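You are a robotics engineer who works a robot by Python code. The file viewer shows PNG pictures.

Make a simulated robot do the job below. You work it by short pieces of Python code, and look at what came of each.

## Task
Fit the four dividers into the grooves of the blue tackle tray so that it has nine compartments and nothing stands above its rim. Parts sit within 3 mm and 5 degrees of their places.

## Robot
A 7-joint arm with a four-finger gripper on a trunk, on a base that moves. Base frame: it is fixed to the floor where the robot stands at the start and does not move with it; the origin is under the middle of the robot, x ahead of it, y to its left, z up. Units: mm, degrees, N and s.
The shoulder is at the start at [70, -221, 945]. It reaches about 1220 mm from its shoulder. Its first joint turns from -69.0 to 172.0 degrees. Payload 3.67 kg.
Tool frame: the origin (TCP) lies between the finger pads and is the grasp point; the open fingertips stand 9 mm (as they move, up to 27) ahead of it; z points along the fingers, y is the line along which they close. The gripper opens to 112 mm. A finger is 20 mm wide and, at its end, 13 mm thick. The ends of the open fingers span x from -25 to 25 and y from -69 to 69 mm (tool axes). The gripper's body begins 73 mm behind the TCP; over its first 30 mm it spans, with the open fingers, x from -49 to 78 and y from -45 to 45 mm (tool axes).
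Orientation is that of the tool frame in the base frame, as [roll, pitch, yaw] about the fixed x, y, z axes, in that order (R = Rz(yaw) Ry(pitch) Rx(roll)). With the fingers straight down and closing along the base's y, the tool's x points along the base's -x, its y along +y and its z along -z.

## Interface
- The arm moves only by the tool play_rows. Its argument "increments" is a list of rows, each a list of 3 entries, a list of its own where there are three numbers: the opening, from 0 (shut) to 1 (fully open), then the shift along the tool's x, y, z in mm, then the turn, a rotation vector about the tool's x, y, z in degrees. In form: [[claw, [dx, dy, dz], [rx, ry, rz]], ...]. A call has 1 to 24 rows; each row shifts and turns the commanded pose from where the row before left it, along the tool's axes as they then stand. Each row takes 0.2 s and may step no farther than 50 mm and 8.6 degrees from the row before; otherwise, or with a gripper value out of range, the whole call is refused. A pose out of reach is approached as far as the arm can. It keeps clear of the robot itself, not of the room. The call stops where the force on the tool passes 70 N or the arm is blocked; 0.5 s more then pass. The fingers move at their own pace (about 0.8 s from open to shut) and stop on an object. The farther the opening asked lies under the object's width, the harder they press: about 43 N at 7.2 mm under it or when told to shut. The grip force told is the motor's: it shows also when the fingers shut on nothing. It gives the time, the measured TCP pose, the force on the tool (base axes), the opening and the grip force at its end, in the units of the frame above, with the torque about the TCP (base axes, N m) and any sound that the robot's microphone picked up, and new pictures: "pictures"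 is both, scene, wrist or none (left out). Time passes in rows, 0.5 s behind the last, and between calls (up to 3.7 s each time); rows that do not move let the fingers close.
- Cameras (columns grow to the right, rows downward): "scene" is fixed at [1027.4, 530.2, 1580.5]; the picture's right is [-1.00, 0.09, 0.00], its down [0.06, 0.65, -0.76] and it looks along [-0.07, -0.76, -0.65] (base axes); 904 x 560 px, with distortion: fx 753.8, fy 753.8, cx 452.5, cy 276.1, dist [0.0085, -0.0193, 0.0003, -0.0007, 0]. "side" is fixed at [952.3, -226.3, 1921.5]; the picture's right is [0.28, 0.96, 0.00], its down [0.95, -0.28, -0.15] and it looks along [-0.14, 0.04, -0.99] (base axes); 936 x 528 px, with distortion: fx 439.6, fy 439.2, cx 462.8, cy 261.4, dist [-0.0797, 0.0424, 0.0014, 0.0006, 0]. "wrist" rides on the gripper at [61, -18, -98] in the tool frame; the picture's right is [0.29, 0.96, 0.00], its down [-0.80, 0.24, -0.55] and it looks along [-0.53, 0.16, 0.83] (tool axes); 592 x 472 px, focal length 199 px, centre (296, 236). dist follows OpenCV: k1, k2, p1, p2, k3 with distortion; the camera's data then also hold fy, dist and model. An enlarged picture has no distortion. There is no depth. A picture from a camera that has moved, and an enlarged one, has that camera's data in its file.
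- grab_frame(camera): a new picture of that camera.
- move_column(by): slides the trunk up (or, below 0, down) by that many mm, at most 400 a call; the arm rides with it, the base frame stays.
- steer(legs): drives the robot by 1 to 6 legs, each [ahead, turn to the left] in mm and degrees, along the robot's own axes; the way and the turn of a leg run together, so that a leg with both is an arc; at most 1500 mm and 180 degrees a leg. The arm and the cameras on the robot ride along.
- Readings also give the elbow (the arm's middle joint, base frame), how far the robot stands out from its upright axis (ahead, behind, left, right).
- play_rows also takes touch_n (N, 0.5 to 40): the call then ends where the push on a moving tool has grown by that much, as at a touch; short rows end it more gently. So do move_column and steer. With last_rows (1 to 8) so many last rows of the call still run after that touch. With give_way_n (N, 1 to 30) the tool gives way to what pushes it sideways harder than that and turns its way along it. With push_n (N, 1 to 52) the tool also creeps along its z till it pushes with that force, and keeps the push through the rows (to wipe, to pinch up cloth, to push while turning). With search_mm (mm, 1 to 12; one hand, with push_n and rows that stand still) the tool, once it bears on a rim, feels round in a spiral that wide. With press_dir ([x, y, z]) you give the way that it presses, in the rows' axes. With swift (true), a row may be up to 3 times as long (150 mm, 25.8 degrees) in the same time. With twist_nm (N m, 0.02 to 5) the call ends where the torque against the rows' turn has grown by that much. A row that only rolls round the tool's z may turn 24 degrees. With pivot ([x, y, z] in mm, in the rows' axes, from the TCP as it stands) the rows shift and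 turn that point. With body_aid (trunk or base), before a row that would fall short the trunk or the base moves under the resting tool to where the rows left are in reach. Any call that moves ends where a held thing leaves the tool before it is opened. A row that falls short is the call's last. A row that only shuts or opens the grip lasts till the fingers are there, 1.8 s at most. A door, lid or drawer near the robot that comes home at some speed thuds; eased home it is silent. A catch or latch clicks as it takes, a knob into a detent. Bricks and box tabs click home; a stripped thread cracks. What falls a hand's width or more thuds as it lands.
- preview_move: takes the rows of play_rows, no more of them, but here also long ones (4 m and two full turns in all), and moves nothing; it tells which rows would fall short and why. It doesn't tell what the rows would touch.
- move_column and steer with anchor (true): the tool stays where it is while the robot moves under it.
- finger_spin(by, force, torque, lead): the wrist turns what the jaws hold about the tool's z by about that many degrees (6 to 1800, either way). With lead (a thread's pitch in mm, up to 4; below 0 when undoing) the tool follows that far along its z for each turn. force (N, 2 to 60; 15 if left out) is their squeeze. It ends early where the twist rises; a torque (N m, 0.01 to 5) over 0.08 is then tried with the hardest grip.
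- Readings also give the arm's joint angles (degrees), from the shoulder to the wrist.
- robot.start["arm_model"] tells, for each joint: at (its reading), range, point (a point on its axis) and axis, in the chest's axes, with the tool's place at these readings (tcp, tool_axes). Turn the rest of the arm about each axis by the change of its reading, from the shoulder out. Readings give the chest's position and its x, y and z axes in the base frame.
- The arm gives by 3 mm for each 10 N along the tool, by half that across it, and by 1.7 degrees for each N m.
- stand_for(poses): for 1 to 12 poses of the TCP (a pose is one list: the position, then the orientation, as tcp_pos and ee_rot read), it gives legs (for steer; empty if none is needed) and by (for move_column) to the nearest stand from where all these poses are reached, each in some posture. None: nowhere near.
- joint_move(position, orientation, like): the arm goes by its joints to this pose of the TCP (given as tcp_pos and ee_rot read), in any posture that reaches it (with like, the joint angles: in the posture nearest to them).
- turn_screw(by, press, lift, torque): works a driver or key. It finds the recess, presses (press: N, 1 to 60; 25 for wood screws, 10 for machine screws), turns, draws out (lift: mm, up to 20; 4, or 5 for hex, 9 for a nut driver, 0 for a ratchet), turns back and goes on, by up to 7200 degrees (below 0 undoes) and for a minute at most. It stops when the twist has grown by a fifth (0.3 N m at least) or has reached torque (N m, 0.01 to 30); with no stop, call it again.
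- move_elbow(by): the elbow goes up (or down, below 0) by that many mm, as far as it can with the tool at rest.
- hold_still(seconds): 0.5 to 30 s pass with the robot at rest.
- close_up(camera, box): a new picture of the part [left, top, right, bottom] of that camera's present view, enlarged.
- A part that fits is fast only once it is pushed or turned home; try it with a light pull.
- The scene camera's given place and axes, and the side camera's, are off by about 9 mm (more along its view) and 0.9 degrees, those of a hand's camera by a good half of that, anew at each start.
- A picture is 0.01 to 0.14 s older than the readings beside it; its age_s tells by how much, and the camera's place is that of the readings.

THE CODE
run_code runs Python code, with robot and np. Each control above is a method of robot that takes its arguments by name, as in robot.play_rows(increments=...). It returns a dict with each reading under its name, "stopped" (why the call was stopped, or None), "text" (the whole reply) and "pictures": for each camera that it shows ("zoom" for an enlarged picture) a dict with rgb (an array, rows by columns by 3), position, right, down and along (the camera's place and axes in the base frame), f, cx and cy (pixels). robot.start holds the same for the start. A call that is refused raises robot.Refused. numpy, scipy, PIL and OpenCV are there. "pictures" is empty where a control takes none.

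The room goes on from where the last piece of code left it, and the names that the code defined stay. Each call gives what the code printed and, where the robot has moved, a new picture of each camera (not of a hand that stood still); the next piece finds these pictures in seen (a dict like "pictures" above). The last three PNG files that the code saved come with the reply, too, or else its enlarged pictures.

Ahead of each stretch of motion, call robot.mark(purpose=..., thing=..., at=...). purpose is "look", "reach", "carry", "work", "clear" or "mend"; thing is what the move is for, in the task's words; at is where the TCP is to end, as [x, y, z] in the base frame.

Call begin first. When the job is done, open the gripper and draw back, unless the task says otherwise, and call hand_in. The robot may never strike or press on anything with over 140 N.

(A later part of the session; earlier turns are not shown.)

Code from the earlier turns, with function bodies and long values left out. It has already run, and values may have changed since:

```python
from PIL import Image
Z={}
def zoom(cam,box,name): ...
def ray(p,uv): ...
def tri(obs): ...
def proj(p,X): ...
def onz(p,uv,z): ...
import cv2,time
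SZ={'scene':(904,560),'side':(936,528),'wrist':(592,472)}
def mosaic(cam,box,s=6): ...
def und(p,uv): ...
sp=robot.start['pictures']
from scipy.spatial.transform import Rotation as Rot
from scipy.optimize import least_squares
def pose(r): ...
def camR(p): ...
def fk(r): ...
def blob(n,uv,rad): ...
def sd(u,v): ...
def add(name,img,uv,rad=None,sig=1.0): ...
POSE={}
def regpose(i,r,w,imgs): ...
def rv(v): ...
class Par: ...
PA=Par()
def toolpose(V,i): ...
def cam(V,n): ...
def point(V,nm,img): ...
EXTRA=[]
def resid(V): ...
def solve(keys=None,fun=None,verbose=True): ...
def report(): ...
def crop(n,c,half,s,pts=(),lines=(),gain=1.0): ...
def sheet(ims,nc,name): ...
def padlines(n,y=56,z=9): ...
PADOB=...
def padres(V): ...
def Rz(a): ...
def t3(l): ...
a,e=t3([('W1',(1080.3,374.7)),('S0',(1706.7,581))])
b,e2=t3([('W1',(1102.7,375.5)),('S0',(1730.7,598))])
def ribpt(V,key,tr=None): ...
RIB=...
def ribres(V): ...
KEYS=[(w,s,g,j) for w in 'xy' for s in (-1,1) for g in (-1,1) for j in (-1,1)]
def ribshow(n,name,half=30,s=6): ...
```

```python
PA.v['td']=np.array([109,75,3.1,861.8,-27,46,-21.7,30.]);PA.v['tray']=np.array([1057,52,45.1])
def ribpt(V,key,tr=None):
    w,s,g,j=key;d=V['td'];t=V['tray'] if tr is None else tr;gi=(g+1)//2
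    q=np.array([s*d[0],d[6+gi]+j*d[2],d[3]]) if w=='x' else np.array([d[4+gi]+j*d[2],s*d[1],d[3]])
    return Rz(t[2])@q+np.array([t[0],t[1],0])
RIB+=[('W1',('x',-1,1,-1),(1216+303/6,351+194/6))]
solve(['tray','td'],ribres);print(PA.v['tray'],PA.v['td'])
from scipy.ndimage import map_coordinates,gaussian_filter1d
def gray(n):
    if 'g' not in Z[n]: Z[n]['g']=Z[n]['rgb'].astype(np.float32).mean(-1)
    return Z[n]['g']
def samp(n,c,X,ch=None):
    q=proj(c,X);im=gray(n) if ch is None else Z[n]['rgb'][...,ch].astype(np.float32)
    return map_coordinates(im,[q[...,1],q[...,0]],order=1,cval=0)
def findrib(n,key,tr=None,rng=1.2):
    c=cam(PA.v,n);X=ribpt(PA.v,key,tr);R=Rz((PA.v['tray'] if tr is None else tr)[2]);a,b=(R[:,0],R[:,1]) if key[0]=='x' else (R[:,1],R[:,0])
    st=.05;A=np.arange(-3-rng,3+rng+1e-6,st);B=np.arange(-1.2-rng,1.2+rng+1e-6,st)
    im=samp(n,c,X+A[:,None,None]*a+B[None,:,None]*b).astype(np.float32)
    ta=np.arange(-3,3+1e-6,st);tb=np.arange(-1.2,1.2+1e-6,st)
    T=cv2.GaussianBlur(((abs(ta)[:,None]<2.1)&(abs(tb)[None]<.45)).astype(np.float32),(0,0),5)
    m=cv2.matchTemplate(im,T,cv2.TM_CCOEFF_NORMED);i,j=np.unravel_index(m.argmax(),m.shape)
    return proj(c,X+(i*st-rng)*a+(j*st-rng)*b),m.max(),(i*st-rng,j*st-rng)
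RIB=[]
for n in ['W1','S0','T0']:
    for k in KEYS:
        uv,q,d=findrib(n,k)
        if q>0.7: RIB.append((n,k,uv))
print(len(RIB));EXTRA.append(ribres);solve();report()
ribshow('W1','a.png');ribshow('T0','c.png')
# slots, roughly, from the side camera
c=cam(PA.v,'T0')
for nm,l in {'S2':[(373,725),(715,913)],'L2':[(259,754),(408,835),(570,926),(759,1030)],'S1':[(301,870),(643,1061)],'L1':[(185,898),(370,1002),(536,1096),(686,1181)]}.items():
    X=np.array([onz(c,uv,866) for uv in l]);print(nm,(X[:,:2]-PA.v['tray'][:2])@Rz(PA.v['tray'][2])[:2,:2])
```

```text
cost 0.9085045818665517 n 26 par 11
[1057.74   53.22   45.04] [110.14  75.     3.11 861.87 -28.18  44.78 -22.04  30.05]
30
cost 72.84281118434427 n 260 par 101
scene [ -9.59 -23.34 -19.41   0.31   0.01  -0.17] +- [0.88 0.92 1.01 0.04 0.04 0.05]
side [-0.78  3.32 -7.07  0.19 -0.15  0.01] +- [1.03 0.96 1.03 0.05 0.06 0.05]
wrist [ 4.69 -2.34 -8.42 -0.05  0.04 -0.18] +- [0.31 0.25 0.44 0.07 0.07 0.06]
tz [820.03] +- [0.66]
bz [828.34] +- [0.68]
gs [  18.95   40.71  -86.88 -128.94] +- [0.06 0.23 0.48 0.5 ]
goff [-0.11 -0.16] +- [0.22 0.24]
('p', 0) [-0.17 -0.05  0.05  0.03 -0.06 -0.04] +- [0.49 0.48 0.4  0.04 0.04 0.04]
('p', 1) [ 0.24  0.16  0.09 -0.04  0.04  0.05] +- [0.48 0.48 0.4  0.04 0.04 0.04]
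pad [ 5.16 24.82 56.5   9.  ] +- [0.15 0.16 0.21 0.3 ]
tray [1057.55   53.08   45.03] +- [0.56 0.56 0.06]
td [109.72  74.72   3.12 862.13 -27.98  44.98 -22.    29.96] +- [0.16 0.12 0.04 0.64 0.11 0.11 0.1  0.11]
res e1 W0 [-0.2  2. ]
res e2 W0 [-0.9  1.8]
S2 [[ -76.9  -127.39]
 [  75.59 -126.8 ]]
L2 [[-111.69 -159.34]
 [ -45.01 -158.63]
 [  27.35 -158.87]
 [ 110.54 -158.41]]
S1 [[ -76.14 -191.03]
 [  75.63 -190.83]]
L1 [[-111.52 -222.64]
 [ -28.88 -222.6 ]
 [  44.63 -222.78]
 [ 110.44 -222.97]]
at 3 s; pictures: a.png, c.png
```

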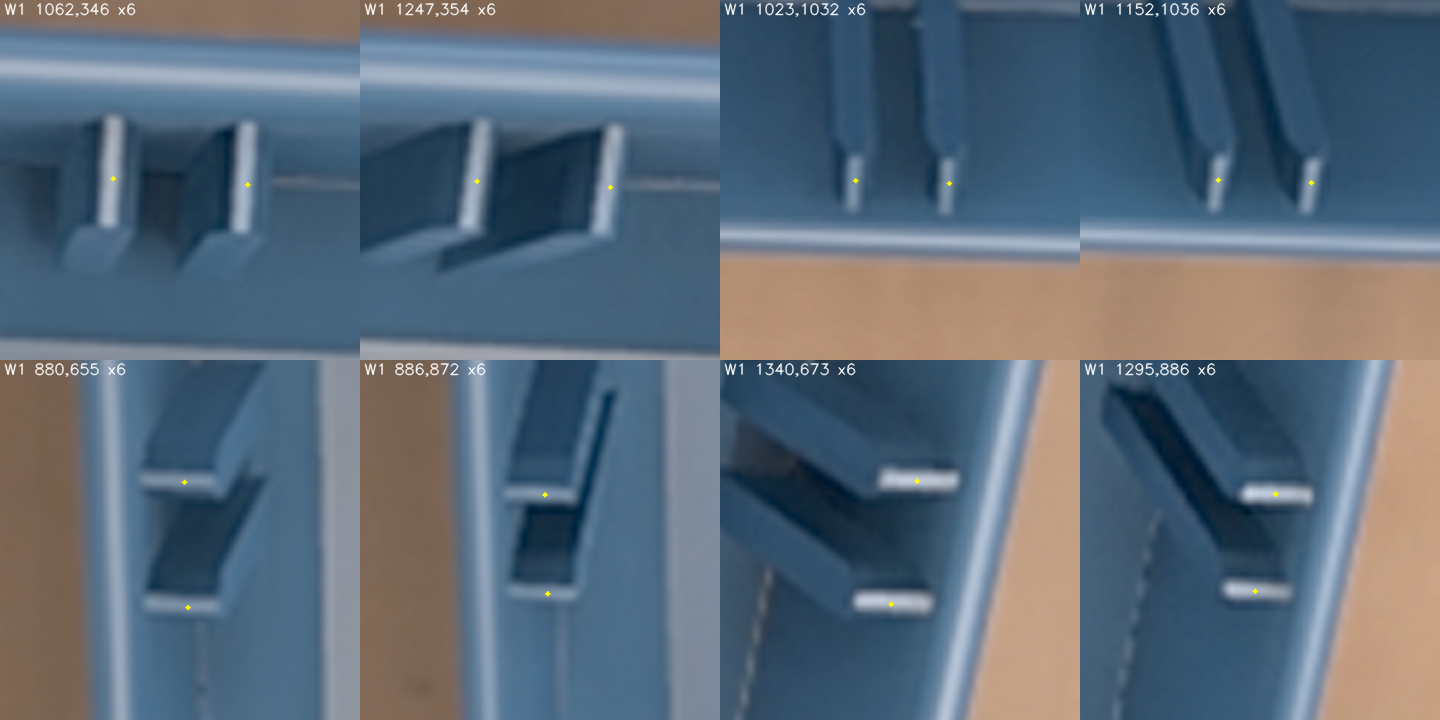

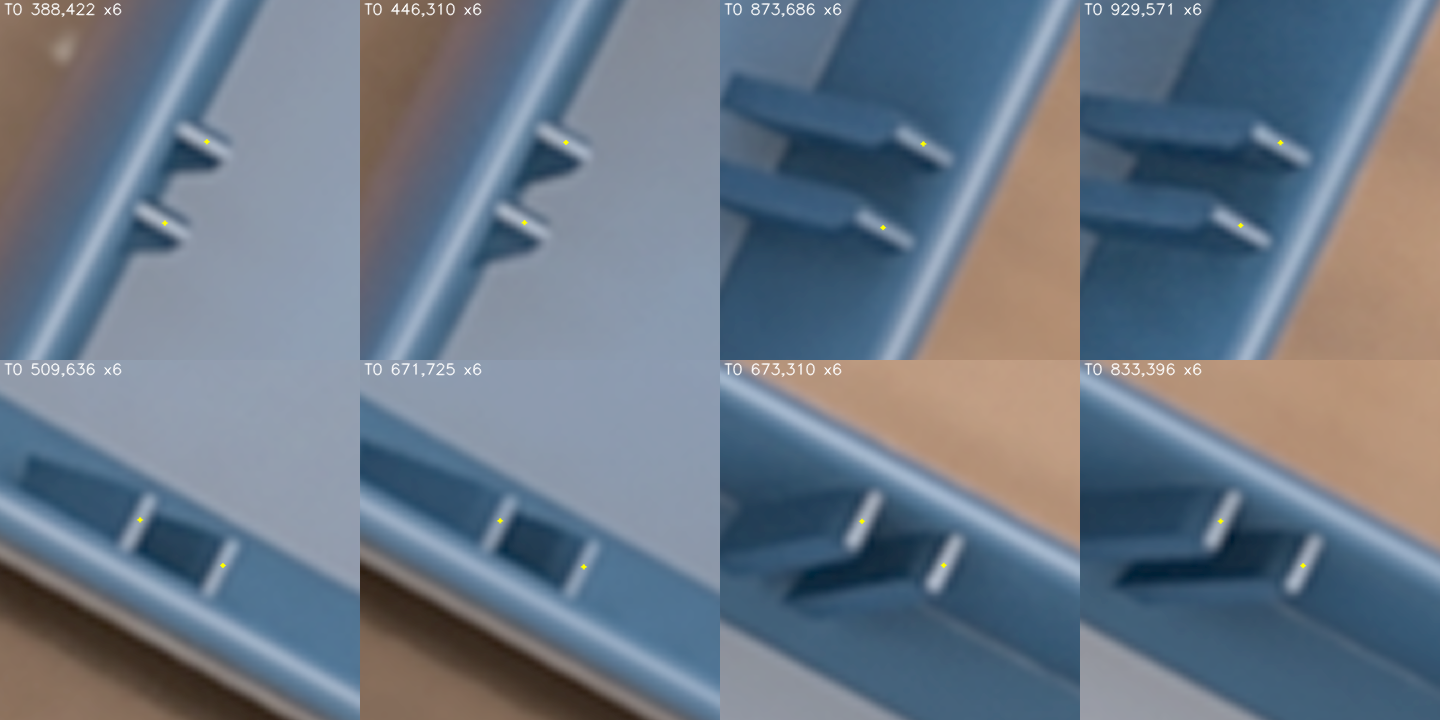

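```python
TR0=PA.v['tray'].copy();RT=Rz(TR0[2]);OT=np.array([TR0[0],TR0[1],0])
def toT(X): return (np.asarray(X)-OT)@RT
def frT(x): return np.asarray(x,float)@RT.T+OT
def onplane(n,uv,ax,val):
    o,d=ray(cam(PA.v,n),uv);o=toT(o);d=d@RT;return o+d*(val-o[ax])/d[ax]
for l in [[('S0',sd(1141,226)),('W1',(592,349))],[('S0',sd(306,888)),('W1',(708,1056))],[('S0',sd(944,94)),('W1',(354,339))],[('S0',sd(1127,392)),('W1',(727,504))],[('S0',sd(560,859)),('W1',(780,977))]]:
    X,e=t3(l);print(toT(X),np.round(e,2))
print('L2')
for uv in [(365.7,1051.7),(409,1046.7),(705.75,733.5),(721.5,720.75),(1240.3,338),(1217.7,383.7),(345.7,943.3)]: print(onplane('S0',uv,1,-157.4))
print('S2')
for uv in [(806.5,826.25),(822.75,813.25),sd(946,610),sd(961,598),(762+320/4,787+332/4)]: print(onplane('S0',uv,1,-125.5))
print('S1')
for uv in [sd(582,584),sd(597,573),sd(773,436),sd(787,424)]: print(onplane('S0',uv,1,-189.5))
print('floor corner',toT(t3([('S0',sd(1427,556)),('W1',(930,397))])[0]),'bevel top',toT(t3([('S0',sd(1424,502)),('W1',(905,367))])[0]))
print('rim',toT(t3([('S0',sd(1418,405)),('W1',(893,352)),('T0',(349,571))])[0]))
print('rib foot',[onplane('S0',uv,0,-107.5) for uv in [(1635+192/3,557+396/3),(1635+221/3,557+415/3),(1635+263/3,557+445/3),(1635+292/3,557+465/3)]])
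print('block',toT(t3([('S0',sd(1137,533)),('W1',(790,549))])[0]))
```

```text
Traceback (most recent call last):
  File "code15", line 6, in <module>
    for l in [[('S0',sd(1141,226)),('W1',(592,349))],[('S0',sd(306,888)),('W1',(708,1056))],[('S0',sd(944,94)),('W1',(354,339))],[('S0',sd(1127,392)),('W1',(727,504))],[('S0',sd(560,859)),('W1',(780,977))]]:
                     ~~^^^^^^^^^^
  File "code9", line 26, in sd
    def sd(u,v): return ((u+.5)*k-.5,(v+.5)*k-.5)
                         ~~~~~~^~
TypeError: can't multiply sequence by non-int of type 'float'
at 3 s; pictures: none, as the robot has not moved
```

```python
def sd(u,v): return ((u+.5)*2758/2576-.5,(v+.5)*2758/2576-.5)
for l in [[('S0',sd(1141,226)),('W1',(592,349))],[('S0',sd(306,888)),('W1',(708,1056))],[('S0',sd(944,94)),('W1',(354,339))],[('S0',sd(1127,392)),('W1',(727,504))],[('S0',sd(560,859)),('W1',(780,977))]]:
    X,e=t3(l);print(toT(X),np.round(e,2))
print('L2')
for uv in [(365.7,1051.7),(409,1046.7),(705.75,733.5),(721.5,720.75),(1240.3,338),(1217.7,383.7),(345.7,943.3)]: print(onplane('S0',uv,1,-157.4))
print('S2')
for uv in [(806.5,826.25),(822.75,813.25),sd(946,610),sd(961,598),(762+320/4,787+332/4)]: print(onplane('S0',uv,1,-125.5))
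print('S1')
for uv in [sd(582,584),sd(597,573),sd(773,436),sd(787,424)]: print(onplane('S0',uv,1,-189.5))
print('floor corner',toT(t3([('S0',sd(1427,556)),('W1',(930,397))])[0]),'bevel top',toT(t3([('S0',sd(1424,502)),('W1',(905,367))])[0]))
print('rim',toT(t3([('S0',sd(1418,405)),('W1',(893,352)),('T0',(349,571))])[0]))
print('rib foot',[onplane('S0',uv,0,-107.5) for uv in [(1635+192/3,557+396/3),(1635+221/3,557+415/3),(1635+263/3,557+445/3),(1635+292/3,557+465/3)]])
print('block',toT(t3([('S0',sd(1137,533)),('W1',(790,549))])[0]))
```

```text
[-110.61 -158.88  864.26] [0.09 0.09]
[ 110.22 -158.76  864.72] [0.17 0.17]
[-110.46 -223.    864.1 ] [0.16 0.16]
[ -75.76 -127.1   863.79] [0.12 0.12]
[  75.16 -126.86  864.46] [0.08 0.08]
L2
[ 111.   -157.4   835.08]
[ 103.38 -157.4   827.5 ]
[  29.98 -157.4   845.64]
[  26.15 -157.4   845.64]
[-110.97 -157.4   835.12]
[-103.34 -157.4   827.33]
[ 107.4  -157.4   865.21]
S2
[  31.97 -125.5   846.77]
[  28.06 -125.5   846.61]
[ -19.76 -125.5   846.81]
[ -23.91 -125.5   846.65]
[  27.08 -125.5   827.35]
S1
[  23.95 -189.5   846.27]
[  20.06 -189.5   846.07]
[ -27.75 -189.5   845.94]
[ -31.74 -189.5   846.24]
floor corner [-105.07  -70.02  825.76] bevel top [-111.84  -76.84  832.2 ]
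rim [-112.99  -77.54  862.88]
rib foot [array([-107.5 ,  -26.  ,  829.84]), array([-107.5 ,  -23.46,  829.97]), array([-107.5 ,  -19.81,  829.87]), array([-107.5 ,  -17.3 ,  829.88])]
block [ -63.32 -114.86  838.22]
at 3 s; pictures: none, as the robot has not moved
```

```python
DH=37.6;DT=1.5
DIV={'L1':(111,(-28,45),1),'L2':(111,(-45,28),1),'S1':(76,(-30,22),-1),'S2':(76,(-22,30),-1)}
def outline(nm):
    a,sl,up=DIV[nm];c=7.65;h=DH  # origin: middle of top edge, z up; counter-clockwise in (x,z)
    pts=[(-a,0),(-a,-h+c),(-a+c,-h)]
    if up<0:
        for s in sl: pts+=[(s-2,-h),(s-2,-h+19.2),(s+2,-h+19.2),(s+2,-h)]
    pts+=[(a-c,-h),(a,-h+c),(a,0)]
    if up>0:
        for s in sl[::-1]: pts+=[(s+2,0),(s+2,-19.2),(s-2,-19.2),(s-2,0)]
    return np.array(pts,float)
def divedges(nm,p,R,cpos):
    o=outline(nm);cl=R.T@(cpos-p);E=[]
    for A,B in zip(o,np.roll(o,-1,0)):
        d=B-A;n=np.array([d[1],-d[0]])/np.linalg.norm(d);vis=n@(cl[[0,2]]-A)>0
        for sy in (1,-1):
            fv=sy*cl[1]>DT
            if vis or fv: E.append((np.array([A[0],sy*DT,A[1]]),np.array([B[0],sy*DT,B[1]]),vis and fv,n))
    return E
def hitbox(o,X,p,R,lo,hi):
    ol=R.T@(o-p);d=(X-p)@R-ol;d=np.where(abs(d)<1e-9,1e-9,d);t1=(np.array(lo)-ol)/d;t2=(np.array(hi)-ol)/d
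    a=np.minimum(t1,t2).max(-1);b=np.maximum(t1,t2).min(-1);return (a<b)&(a<0.9995)&(b>0)
def handboxes(n):
    if 'pi' not in Z[n]: return []
    p,R=toolpose(PA.v,Z[n]['pi']);B=[((-27,-17,-20),(27,-1.6,28)),((-27,1.6,-20),(27,17,28)),((-29,-26,-80),(29,26,-15)),((-32,-42,-140),(32,42,-72)),((-56,-20,-135),(0,20,-85))]
    if Z[n]['cam']!='wrist': B+=[((-55,-55,-290),(55,55,-140)),((45,-40,-150),(90,0,-90))]
    return [(p,R,lo,hi) for lo,hi in B]
DP={}
TRAY=[TR0.copy()]
def boxes(n,nm):
    B=handboxes(n)+[(DP[k][0],DP[k][1],(-DIV[k][0]-1,-2.3,-DH),(DIV[k][0]+1,2.3,1)) for k in DP if k!=nm]
    t=TRAY[0];o=np.array([t[0],t[1],0]);R=Rz(t[2])
    for s in (1,-1):
        B+=[(o,R,(s*113.5-2.3,-80,820),(s*113.5+2.3,80,864.5)),(o,R,(-115,s*78.5-2.3,820),(115,s*78.5+2.3,864.5)),(OT,RT,(s*56-9,-236,820),(s*56+9,-114,839.5))]
        for g in (-22,30): B.append((o,R,(s*110-3,g-5,820),(s*110+3,g+5,862.5)))
        for g in (-28,45): B.append((o,R,(g-5,s*75-3,820),(g+5,s*75+3,862.5)))
    return B
def edgeobs(n,nm,p,R,rng):
    c=cam(PA.v,n);L=[];D=[]
    for A,B,inner,nn in divedges(nm,p,R,c['position']):
        if inner and nn[1]<0.9: continue
        l=np.linalg.norm(B-A)
        if l<5: continue
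        for t in np.arange(2.5,l-2.4,1.5 if l<40 else 4): L.append(A+(B-A)*t/l);D.append((B-A)/l)
    L=np.array(L);D=np.array(D);X=L@R.T+p;ok=(X-c['position'])@c['along']>20
    for b in boxes(n,nm): ok&=~hitbox(c['position'],X,*b)
    q=proj(c,X);h,w=Z[n]['rgb'].shape[:2];ok&=(q[:,0]>25)&(q[:,0]<w-25)&(q[:,1]>25)&(q[:,1]<h-25)
    L,D,X,q=L[ok],D[ok],X[ok],q[ok]
    if not len(L): return None
    t=proj(c,X+D@R.T)-q;t/=np.linalg.norm(t,axis=1)[:,None];nr=np.stack([-t[:,1],t[:,0]],1)
    sc=c['f']/((X-c['position'])@c['along']);s=np.arange(-rng-.8,rng+.8,.04)
    Q=q[:,None]+nr[:,None]*(s[None]*sc[:,None])[...,None]
    G=0
    for ch in range(3): G=G+gaussian_filter1d(map_coordinates(Z[n]['rgb'][...,ch],[Q[...,1],Q[...,0]],order=1,output=np.float32),6,axis=1,order=1)**2
    G=np.sqrt(G)*(abs(s)<=rng);j=G.argmax(1);g=G.max(1);ok=(g>0.5)&(abs(s[j])<rng-.06)
    return c,L[ok],Q[np.arange(len(j)),j][ok],nr[ok],sc[ok]
def fitdiv(nm,p,R,imgs,rngs=(1.3,.9,.6),prior=(3,3,3,3,3,3)):
    p0,R0_=p.copy(),R.copy();x=np.zeros(6)
    for rng in rngs:
        O=[o for o in (edgeobs(n,nm,p,R,rng) for n in imgs) if o is not None]
        def F(x):
            Rr=R0_@rv(x[3:]);pp=p0+R0_@x[:3]
            return np.concatenate([((proj(c,L@Rr.T+pp)-Q)*nr).sum(1)/sc/0.15 for c,L,Q,nr,sc in O]+[x/np.array(prior)])
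        s=least_squares(F,x,loss='soft_l1',diff_step=None);x=s.x;p=p0+R0_@x[:3];R=R0_@rv(x[3:])
    sdv=np.sqrt(np.diag(np.linalg.inv(s.jac.T@s.jac)))
    print(nm,'n',[len(o[1]) for o in O],'med',round(float(np.median(abs(s.fun)))*.15,3),'T',toT(p),'rpy',Rot.from_matrix(RT.T@R).as_euler('xyz',degrees=True),'sd',sdv)
    return p,R
def divlines(n,nm,p,R):
    c=cam(PA.v,n);return [(proj(c,p+R@A),proj(c,p+R@B)) for A,B,_,_ in divedges(nm,p,R,c['position']) if min((p+R@A-c['position'])@c['along'],(p+R@B-c['position'])@c['along'])>10]
for nm,y in {'L1':-223,'S1':-191,'L2':-159,'S2':-127}.items(): DP[nm]=(frT([0,y,864.8]),RT.copy())
for nm in DP: DP[nm]=fitdiv(nm,*DP[nm],['S0','T0','W1'])
Image.fromarray(crop('S0',(690,580),(620,520),1.3,lines=sum([divlines('S0',nm,*DP[nm]) for nm in DP],[]))).save('a.png')
def Rtool(ang): return Rz(ang)@np.diag([1.,-1,-1])
def path(p0,R0_,pts,R1_,n,g0,g1=None,rad=25,rot=(0,1),gr=(0,1),ramp=.25):
    P_=[np.array(p0,float)]+[np.array(q,float) for q in pts];D=[P_[0]]
    for i in range(1,len(P_)-1):
        a,b=P_[i-1]-P_[i],P_[i+1]-P_[i];la,lb=np.linalg.norm(a),np.linalg.norm(b)
        A=P_[i]+a/la*min(rad,la*.6);B=P_[i]+b/lb*min(rad,lb*.45 if i<len(P_)-2 else lb*.6)
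        D+=[(1-t)**2*A+2*t*(1-t)*P_[i]+t*t*B for t in np.linspace(0,1,15)]
    D=np.array(D+[P_[-1]]);S=np.r_[0,np.cumsum(np.linalg.norm(np.diff(D,axis=0),axis=1))]
    def ease(t,r):
        tt=np.linspace(0,1,401);v=np.clip(np.minimum(tt,1-tt)/r,0,1);s=np.r_[0,np.cumsum((v[1:]+v[:-1])/2)];return np.interp(t,tt,s/s[-1])
    w=Rot.from_matrix(R1_@R0_.T).as_rotvec(degrees=True) if np.ndim(R1_)==2 else None
    if w is None:  # (turn about z in degrees, final tool angle)
        wz,Rf=R1_[0],Rtool(R1_[1]);w2=Rot.from_matrix(Rf@(Rz(wz)@R0_).T).as_rotvec(degrees=True)
    rows=[];pc,Rc=P_[0],R0_;g1=g0 if g1 is None else g1
    for i in range(1,n+1):
        t=i/n;s=ease(t,ramp)*S[-1];q=np.array([np.interp(s,S,D[:,j]) for j in range(3)])
        u=np.clip((t-rot[0])/(rot[1]-rot[0]),0,1);f=ease(u,rot[2] if len(rot)>2 else ramp)
        Rn=rv(w*f)@R0_ if w is not None else rv(w2*f)@Rz(wz*f)@R0_
        g=g0+(g1-g0)*np.clip((t-gr[0])/(gr[1]-gr[0]),0,1)
        rows.append([float(g),[float(v) for v in Rc.T@(q-pc)],[float(v) for v in Rot.from_matrix(Rc.T@Rn).as_rotvec(degrees=True)]]);pc,Rc=q,Rn
    print('rows',n,'max step',round(max(np.linalg.norm(r[1]) for r in rows),1),round(max(np.linalg.norm(r[2]) for r in rows),2))
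    return rows
p,R=toolpose(PA.v,1)
rows=path(p,R,[frT([0,-223,975]),frT([0,-223,917])],Rtool(TR0[2]+180),12,1,0.16,rad=50,gr=(0,.6))
print(robot.preview_move(increments=rows)['text'])
```

```text
L1 n [183, 211, 122] med 0.07 T [  -0.19 -222.91  864.78] rpy [-0.16 -0.03 -0.01] sd [0.02 0.02 0.03 0.03 0.02 0.01]
S1 n [153, 159, 126] med 0.074 T [  -0.13 -190.93  864.81] rpy [-0.15 -0.08 -0.01] sd [0.03 0.02 0.04 0.04 0.04 0.02]
L2 n [192, 214, 211] med 0.093 T [  -0.14 -158.99  864.82] rpy [-0.09 -0.01 -0.03] sd [0.02 0.01 0.03 0.03 0.03 0.01]
S2 n [150, 181, 159] med 0.046 T [  -0.23 -126.99  864.8 ] rpy [-0.26 -0.08 -0.  ] sd [0.03 0.01 0.04 0.04 0.05 0.01]
rows 12 max step 31.0 1.65
every row is in reach
at 3 s; pictures: scene, wrist, side, a.png
```

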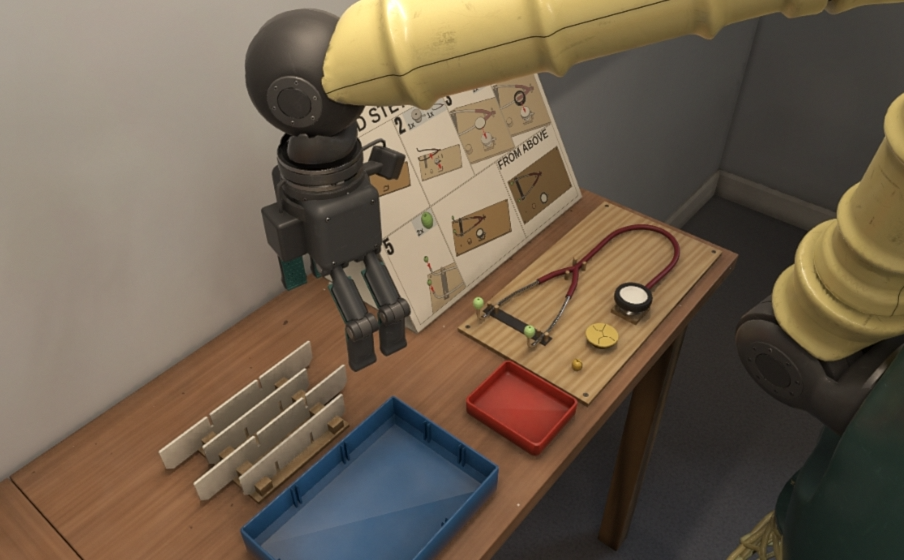

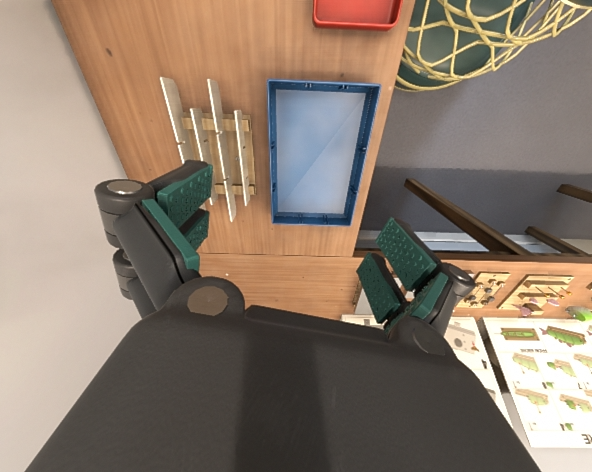

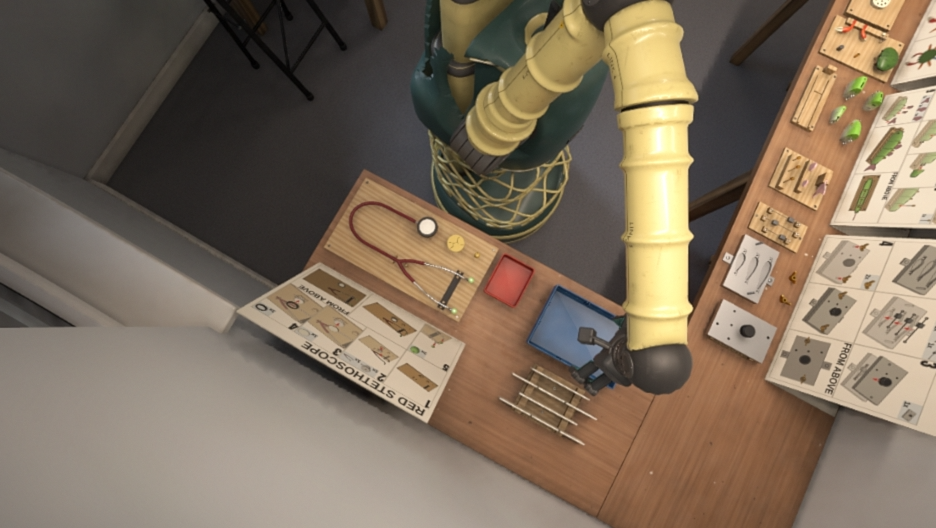

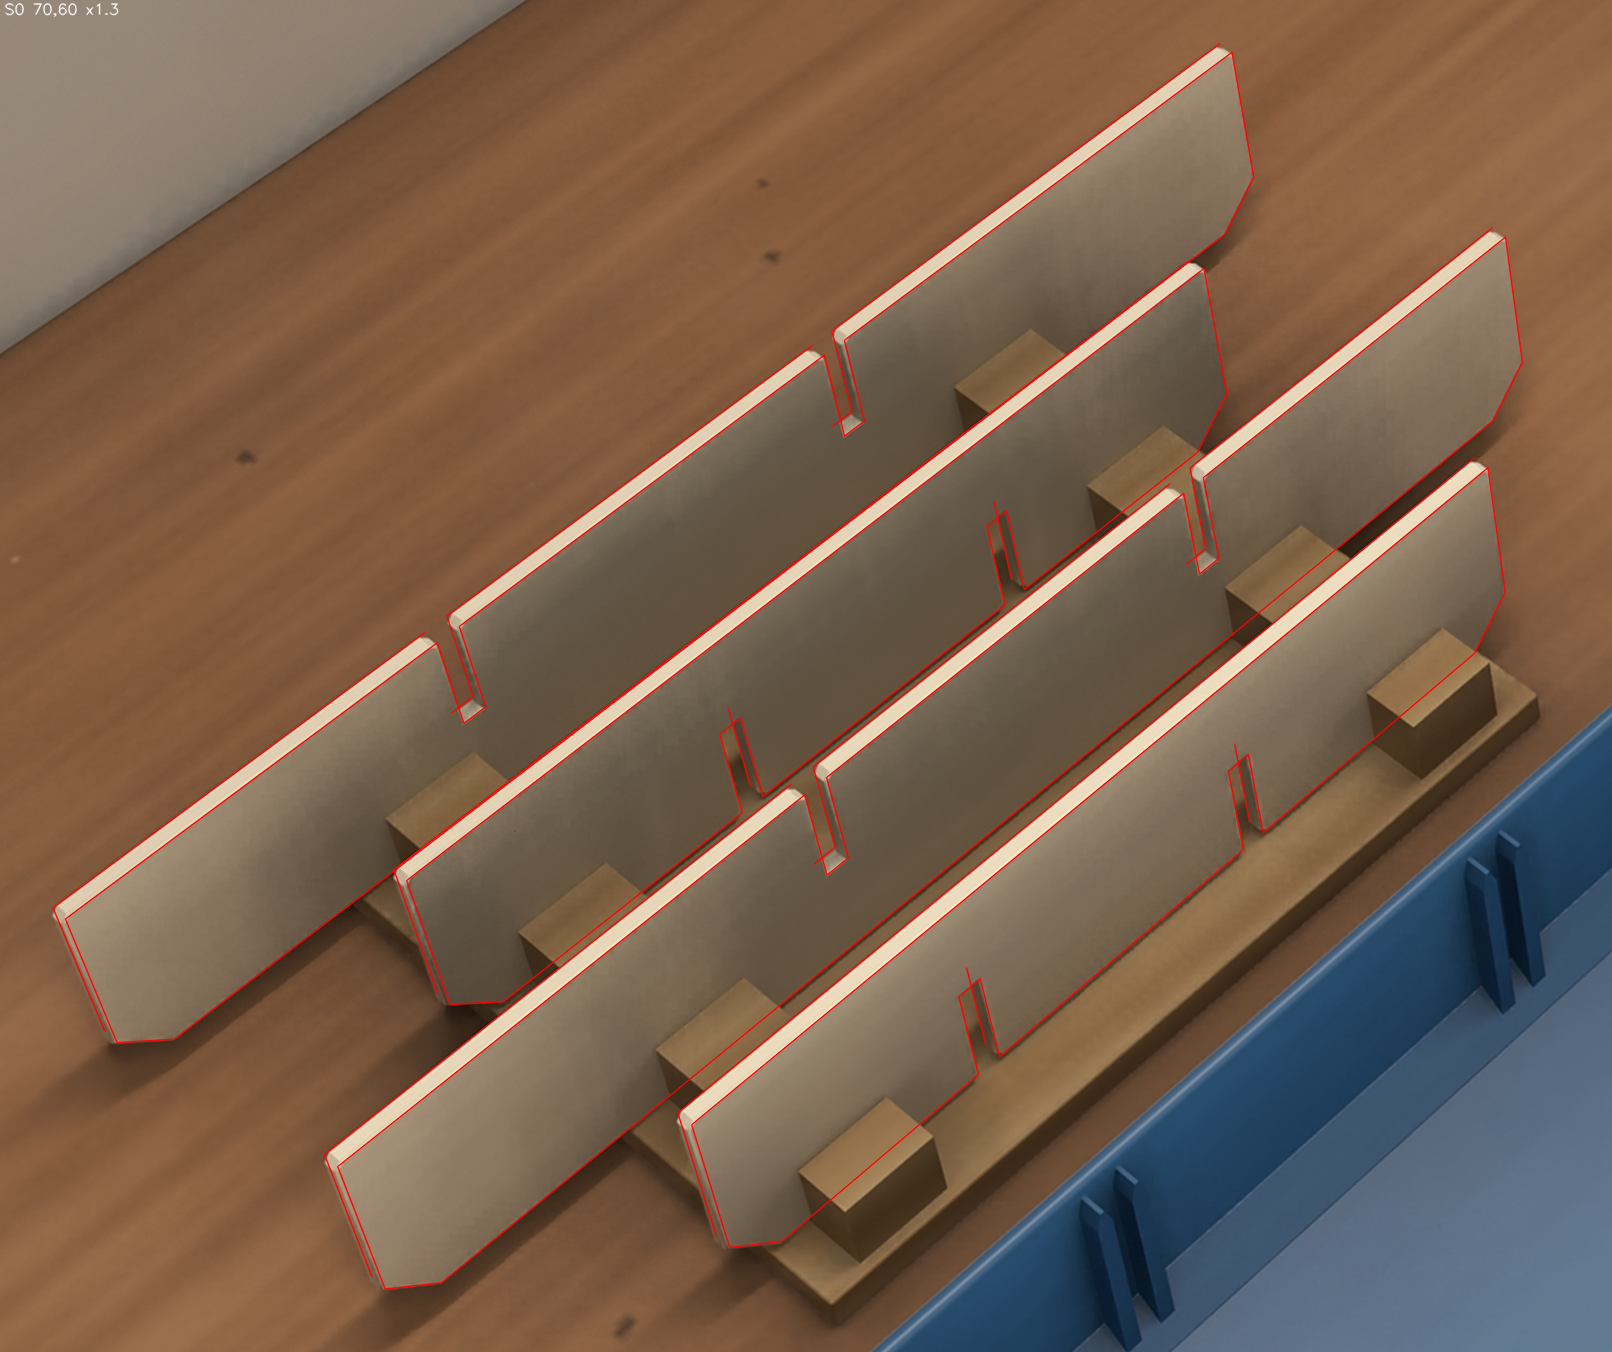

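```python
def show(r):
    p,R=pose(r);print('stopped',r['stopped'],'| T',toT(p),'rot',r['ee_rot'],'F',r['ft_force'],'Tq',r['ft_torque'],'open',r['opening'],r['finger_force'],'q',r['joint angles'])
    for l in r['text'].split('\n'):
        if l.split(':')[0] not in ('time','tcp_pos','ee_rot','ft_force','ft_torque','opening','finger_force','joint angles','elbow','trunk travel left (down, up)','robot x, y, heading','stands out','chest position','chest axes'): print('  >',l)
p,R=toolpose(PA.v,1);tg=frT([0,-223,905])
rows=path(p,R,[frT([0,-223,965]),tg],Rtool(TR0[2]+180),12,1,0.16,rad=50,gr=(0,.6))
robot.mark(purpose='reach',thing='first long divider',at=[float(v) for v in tg])
r=robot.play_rows(increments=rows);show(r)
def boxof(c,X,m=8):
    W,H=SZ[c];z=dict(cam=c,f=sp[c]['f'],cx=sp[c]['cx'],cy=sp[c]['cy']);q=proj(cam(PA.v,z),np.array(X))
    return [max(0,q[:,0].min()-m),max(0,q[:,1].min()-m),min(W,q[:,0].max()+m),min(H,q[:,1].max()+m)]
def snap(i,r,ext=120,ws=3):
    p,R=pose(r);X=[p+R@np.array(v) for v in [(ext,0,0),(-ext,0,0),(ext,0,75),(-ext,0,75),(30,45,-140),(-30,45,-140),(30,-45,-140),(-30,-45,-140)]]
    Z[f'W{i}']=mosaic('wrist',[60,0,560,350],ws);Z[f'S{i}']=mosaic('scene',boxof('scene',X),4);Z[f'T{i}']=mosaic('side',boxof('side',X),5)
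    regpose(i,r,Z[f'W{i}'],[f'{c}{i}' for c in 'WST']);PA.add(('p',i),np.zeros(6),[.5,.5,.5,.05,.05,.05])
    for c,f in zip('WST','abc'): Image.fromarray(Z[f'{c}{i}']['rgb']).save(f+'.png')
snap(2,r);print(toT(POSE[2][0]))
```

```text
rows 12 max step 31.9 1.65
stopped None | T [  -0.99 -223.11  905.5 ] rot [179.9, -0.1, -135.2] F [-0.1, 0.2, 0.4] Tq [-0.02, 0.01, 0.01] open 18.2 0.0 q [154.0, 8.9, -37.1, 102.0, 11.2, -52.5, -58.5]
  > joints allow a turn about the tool's z of: [270.0, -150.0]
[  -0.76 -222.87  906.06]
at 6 s; pictures: scene, wrist, side, a.png, b.png, c.png
```

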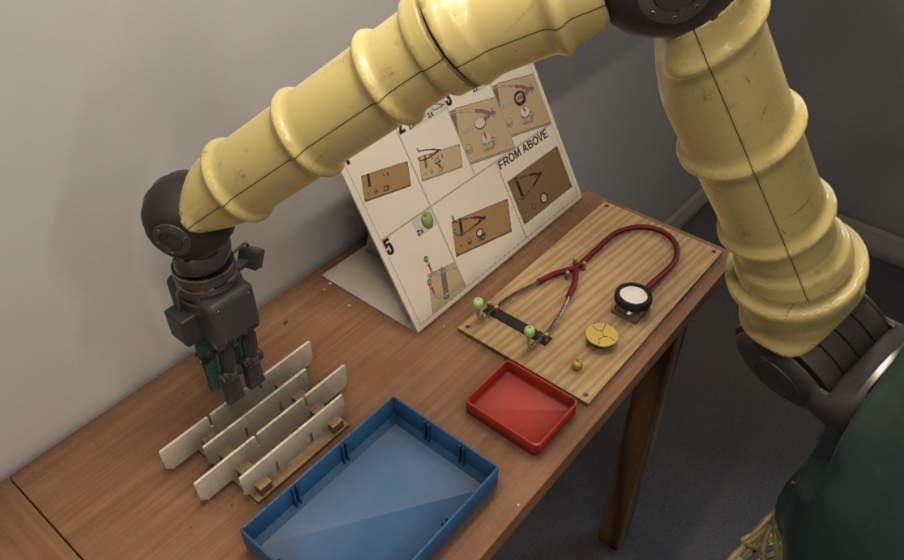

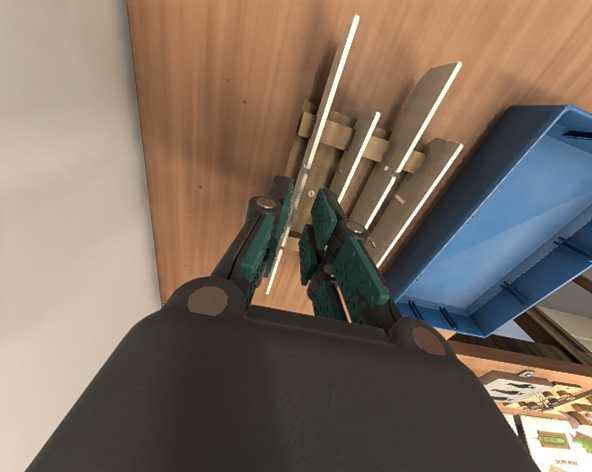

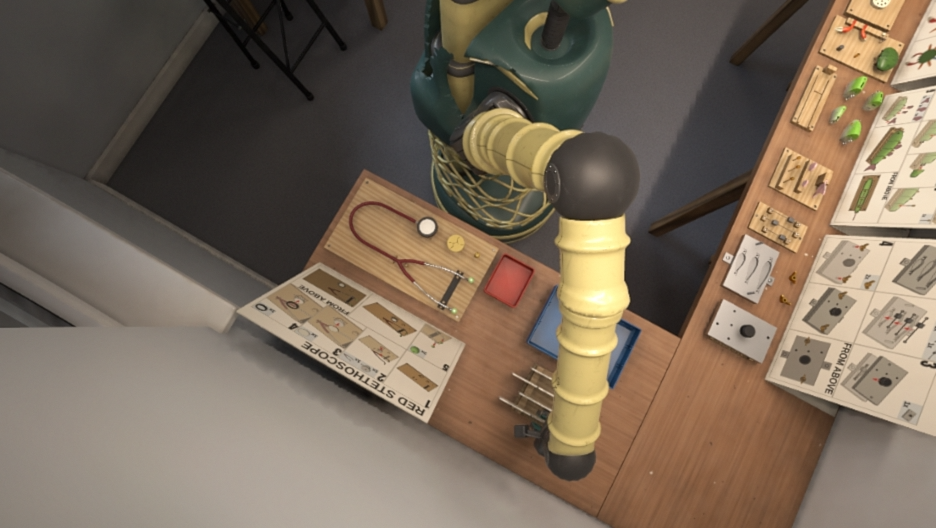

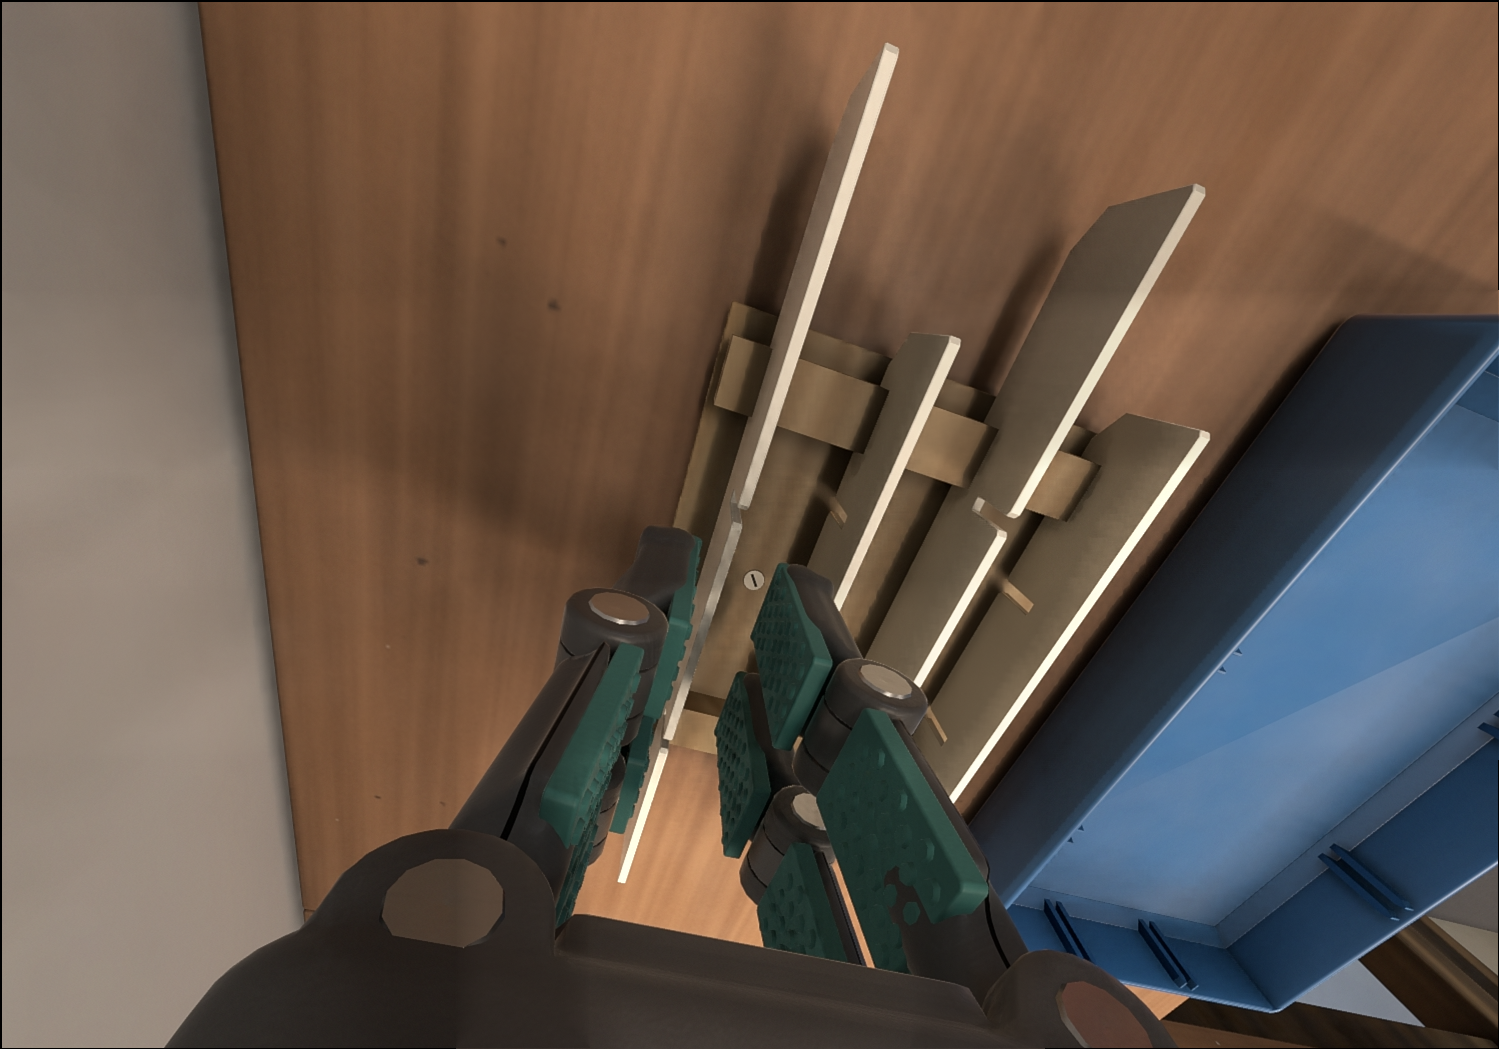

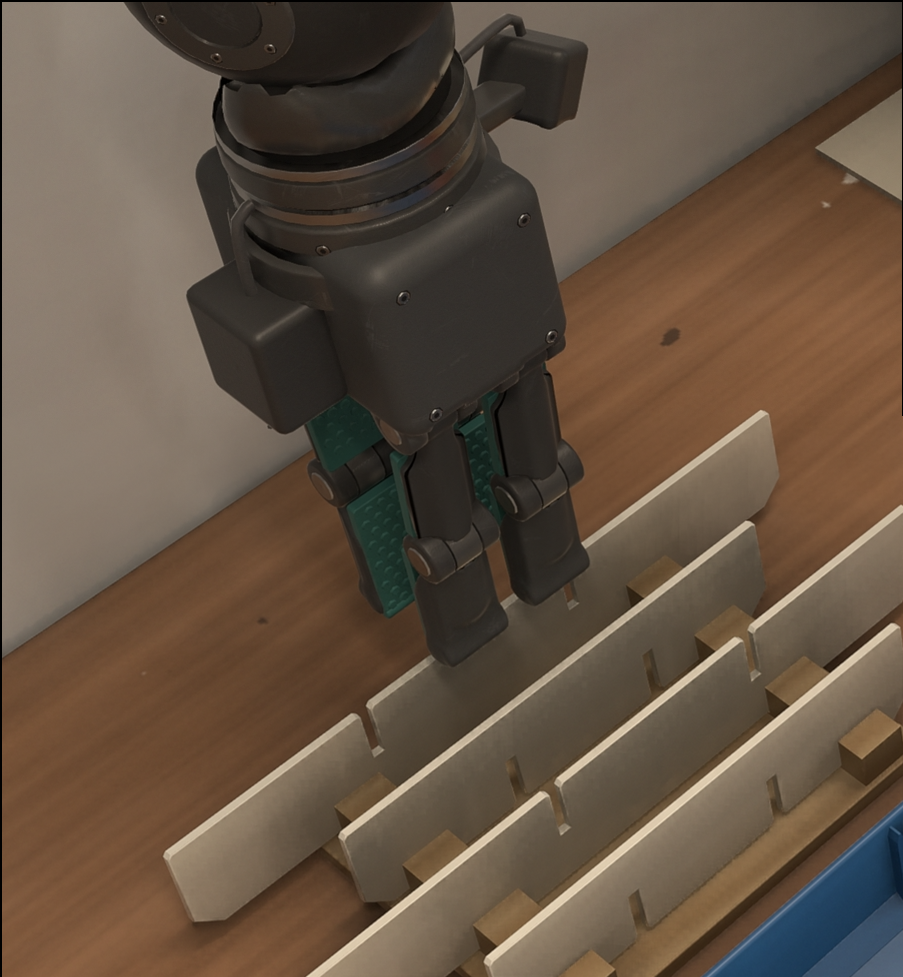

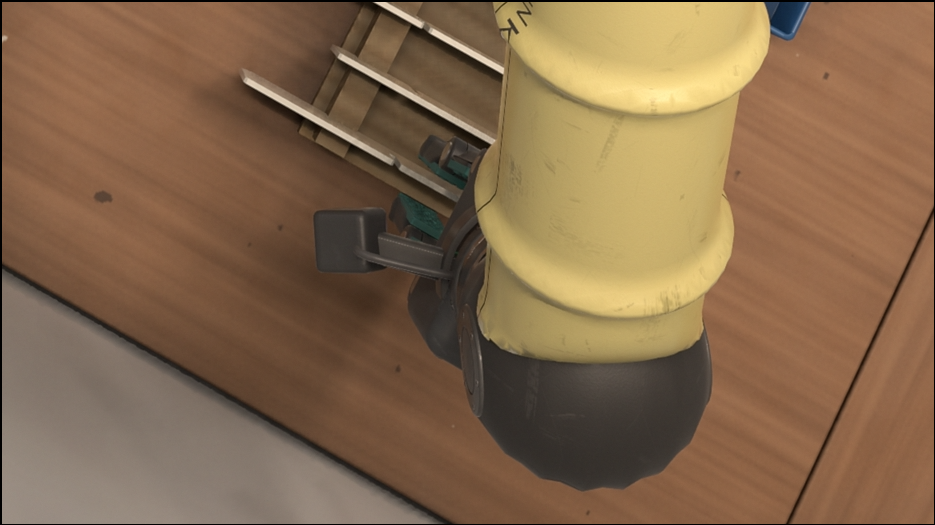

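```python
for nm,img,uv in [('g-+1','S2',(403,297.5)),('g++1','S2',(523.5,220)),('g-+0','S2',(435.5,414.5)),('g++0','S2',(551.5,337))]:
    print(nm,proj(cam(PA.v,img),point(PA.v,nm,img))-uv);add(nm,img,uv,None,.7)
for nm,uv,rad in [('d1',(553,305),8),('d2',(502,242),7),('d3',(422,561),8)]:
    print(nm,proj(cam(PA.v,'W2'),point(PA.v,nm,'W2'))-uv);add(nm,'W2',uv,rad,.7)
add('rs2','W2',(754,579.7));add('rs2','T0',(435,983))
RIB+=[('W2',k,findrib('W2',k,rng=2)[0]) for k in KEYS if findrib('W2',k,rng=2)[1]>.7]
solve()
# joint refinement with the dividers' edges
def edgeterm(imgs):
    O=[(n,nm,edgeobs(n,nm,*DP[nm],.8)) for n in imgs for nm in DP];O=[o for o in O if o[2] is not None];base={k:(v[0].copy(),v[1].copy()) for k,v in DP.items()}
    def f(V):
        cs={n:cam(V,n) for n in imgs};out=[]
        for n,nm,(c,L,Q,nr,sc) in O:
            d=V[('D',nm)];out.append(((proj(cs[n],L@(base[nm][1]@rv(d[3:])).T+base[nm][0]+d[:3])-Q)*nr).sum(1)/sc/0.5)
        return np.concatenate(out)
    return f
for nm in DP: PA.add(('D',nm),np.zeros(6),[2,2,2,1,1,1])
EXTRA.append(edgeterm(['S0','T0','W1','W2']));solve();report()
TR0=PA.v['tray'].copy();RT=Rz(TR0[2]);OT=np.array([TR0[0],TR0[1],0]);TRAY[0]=TR0.copy()
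for nm in DP: DP[nm]=fitdiv(nm,*DP[nm],['S0','T0','W1','W2'])
def tp(i):
    p,R=toolpose(PA.v,i);print('tool',i,toT(p),Rot.from_matrix(RT.T@R@np.diag([1.,-1,-1])).as_euler('xyz',degrees=True));return p,R
p,R=tp(2)
sheet([crop('W2',(720,680),200,2,lines=padlines('W2',9.3,26),gain=1.5),crop('S2',(450,580),100,4,lines=padlines('S2',9.3,26),gain=1.5)],2,'a.png')
```

```text
g-+1 [ 1.43 -0.69]
g++1 [ 1.13 -0.9 ]
g-+0 [ 1.73 -0.82]
g++0 [ 0.95 -1.56]
d1 [1.19 5.2 ]
d2 [1.05 4.85]
d3 [-0.08  3.39]
cost 80.32401982623762 n 292 par 110
cost 377.11117625347225 n 2775 par 134
scene [ -9.42 -24.21 -19.53   0.33   0.01  -0.19] +- [0.73 0.54 0.66 0.04 0.03 0.04]
side [-0.55  2.78 -7.88  0.2  -0.12 -0.01] +- [0.94 0.87 0.6  0.05 0.05 0.04]
wrist [ 4.35 -2.01 -8.05  0.02  0.09 -0.17] +- [0.2  0.17 0.37 0.05 0.05 0.05]
tz [819.77] +- [0.45]
bz [828.19] +- [0.51]
gs [  18.95   40.66  -86.71 -128.79] +- [0.05 0.21 0.43 0.44]
goff [-0.05 -0.31] +- [0.2  0.21]
('p', 0) [-0.02  0.07 -0.05  0.04 -0.05 -0.04] +- [0.39 0.44 0.35 0.04 0.04 0.04]
('p', 1) [ 0.12 -0.23  0.   -0.02  0.06  0.04] +- [0.33 0.32 0.31 0.04 0.03 0.03]
pad [ 5.16 24.75 56.28  8.98] +- [0.15 0.15 0.17 0.29]
tray [1057.45   52.56   45.02] +- [0.35 0.34 0.05]
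td [109.64  74.71   3.12 861.92 -27.94  44.98 -21.96  29.95] +- [0.08 0.07 0.03 0.45 0.1  0.09 0.1  0.1 ]
('p', 2) [ 0.03  0.4   0.24  0.   -0.04  0.01] +- [0.31 0.35 0.31 0.04 0.04 0.04]
('D', 'L1') [-0.11 -0.22 -0.09  0.04 -0.02 -0.03] +- [0.32 0.36 0.44 0.1  0.07 0.05]
('D', 'S1') [-0.16 -0.34 -0.15  0.12 -0.04 -0.01] +- [0.32 0.35 0.44 0.11 0.11 0.06]
('D', 'L2') [-0.09 -0.33 -0.22  0.13  0.01 -0.02] +- [0.32 0.35 0.44 0.09 0.07 0.05]
('D', 'S2') [-0.05 -0.33 -0.25  0.2   0.08 -0.05] +- [0.33 0.34 0.44 0.1  0.1  0.05]
res e1 W0 [-0.1  2.7]
res e2 W0 [-0.9  2.5]
L1 n [182, 211, 122, 91] med 0.07 T [  -0.09 -222.73  864.67] rpy [-0.11 -0.04 -0.02] sd [0.02 0.01 0.03 0.03 0.02 0.01]
S1 n [155, 158, 124, 76] med 0.076 T [  -0.08 -190.79  864.67] rpy [-0.12 -0.1  -0.02] sd [0.02 0.02 0.03 0.04 0.04 0.01]
L2 n [209, 216, 207, 112] med 0.078 T [  -0.06 -158.86  864.64] rpy [ 0.   -0.01 -0.03] sd [0.02 0.01 0.02 0.03 0.02 0.01]
S2 n [147, 181, 159, 106] med 0.06 T [  -0.12 -126.88  864.65] rpy [-0.22 -0.06 -0.01] sd [0.02 0.01 0.02 0.03 0.03 0.01]
tool 2 [   0.04 -222.32  906.3 ] [ -0.06   0.02 179.69]
at 6 s; pictures: a.png
```

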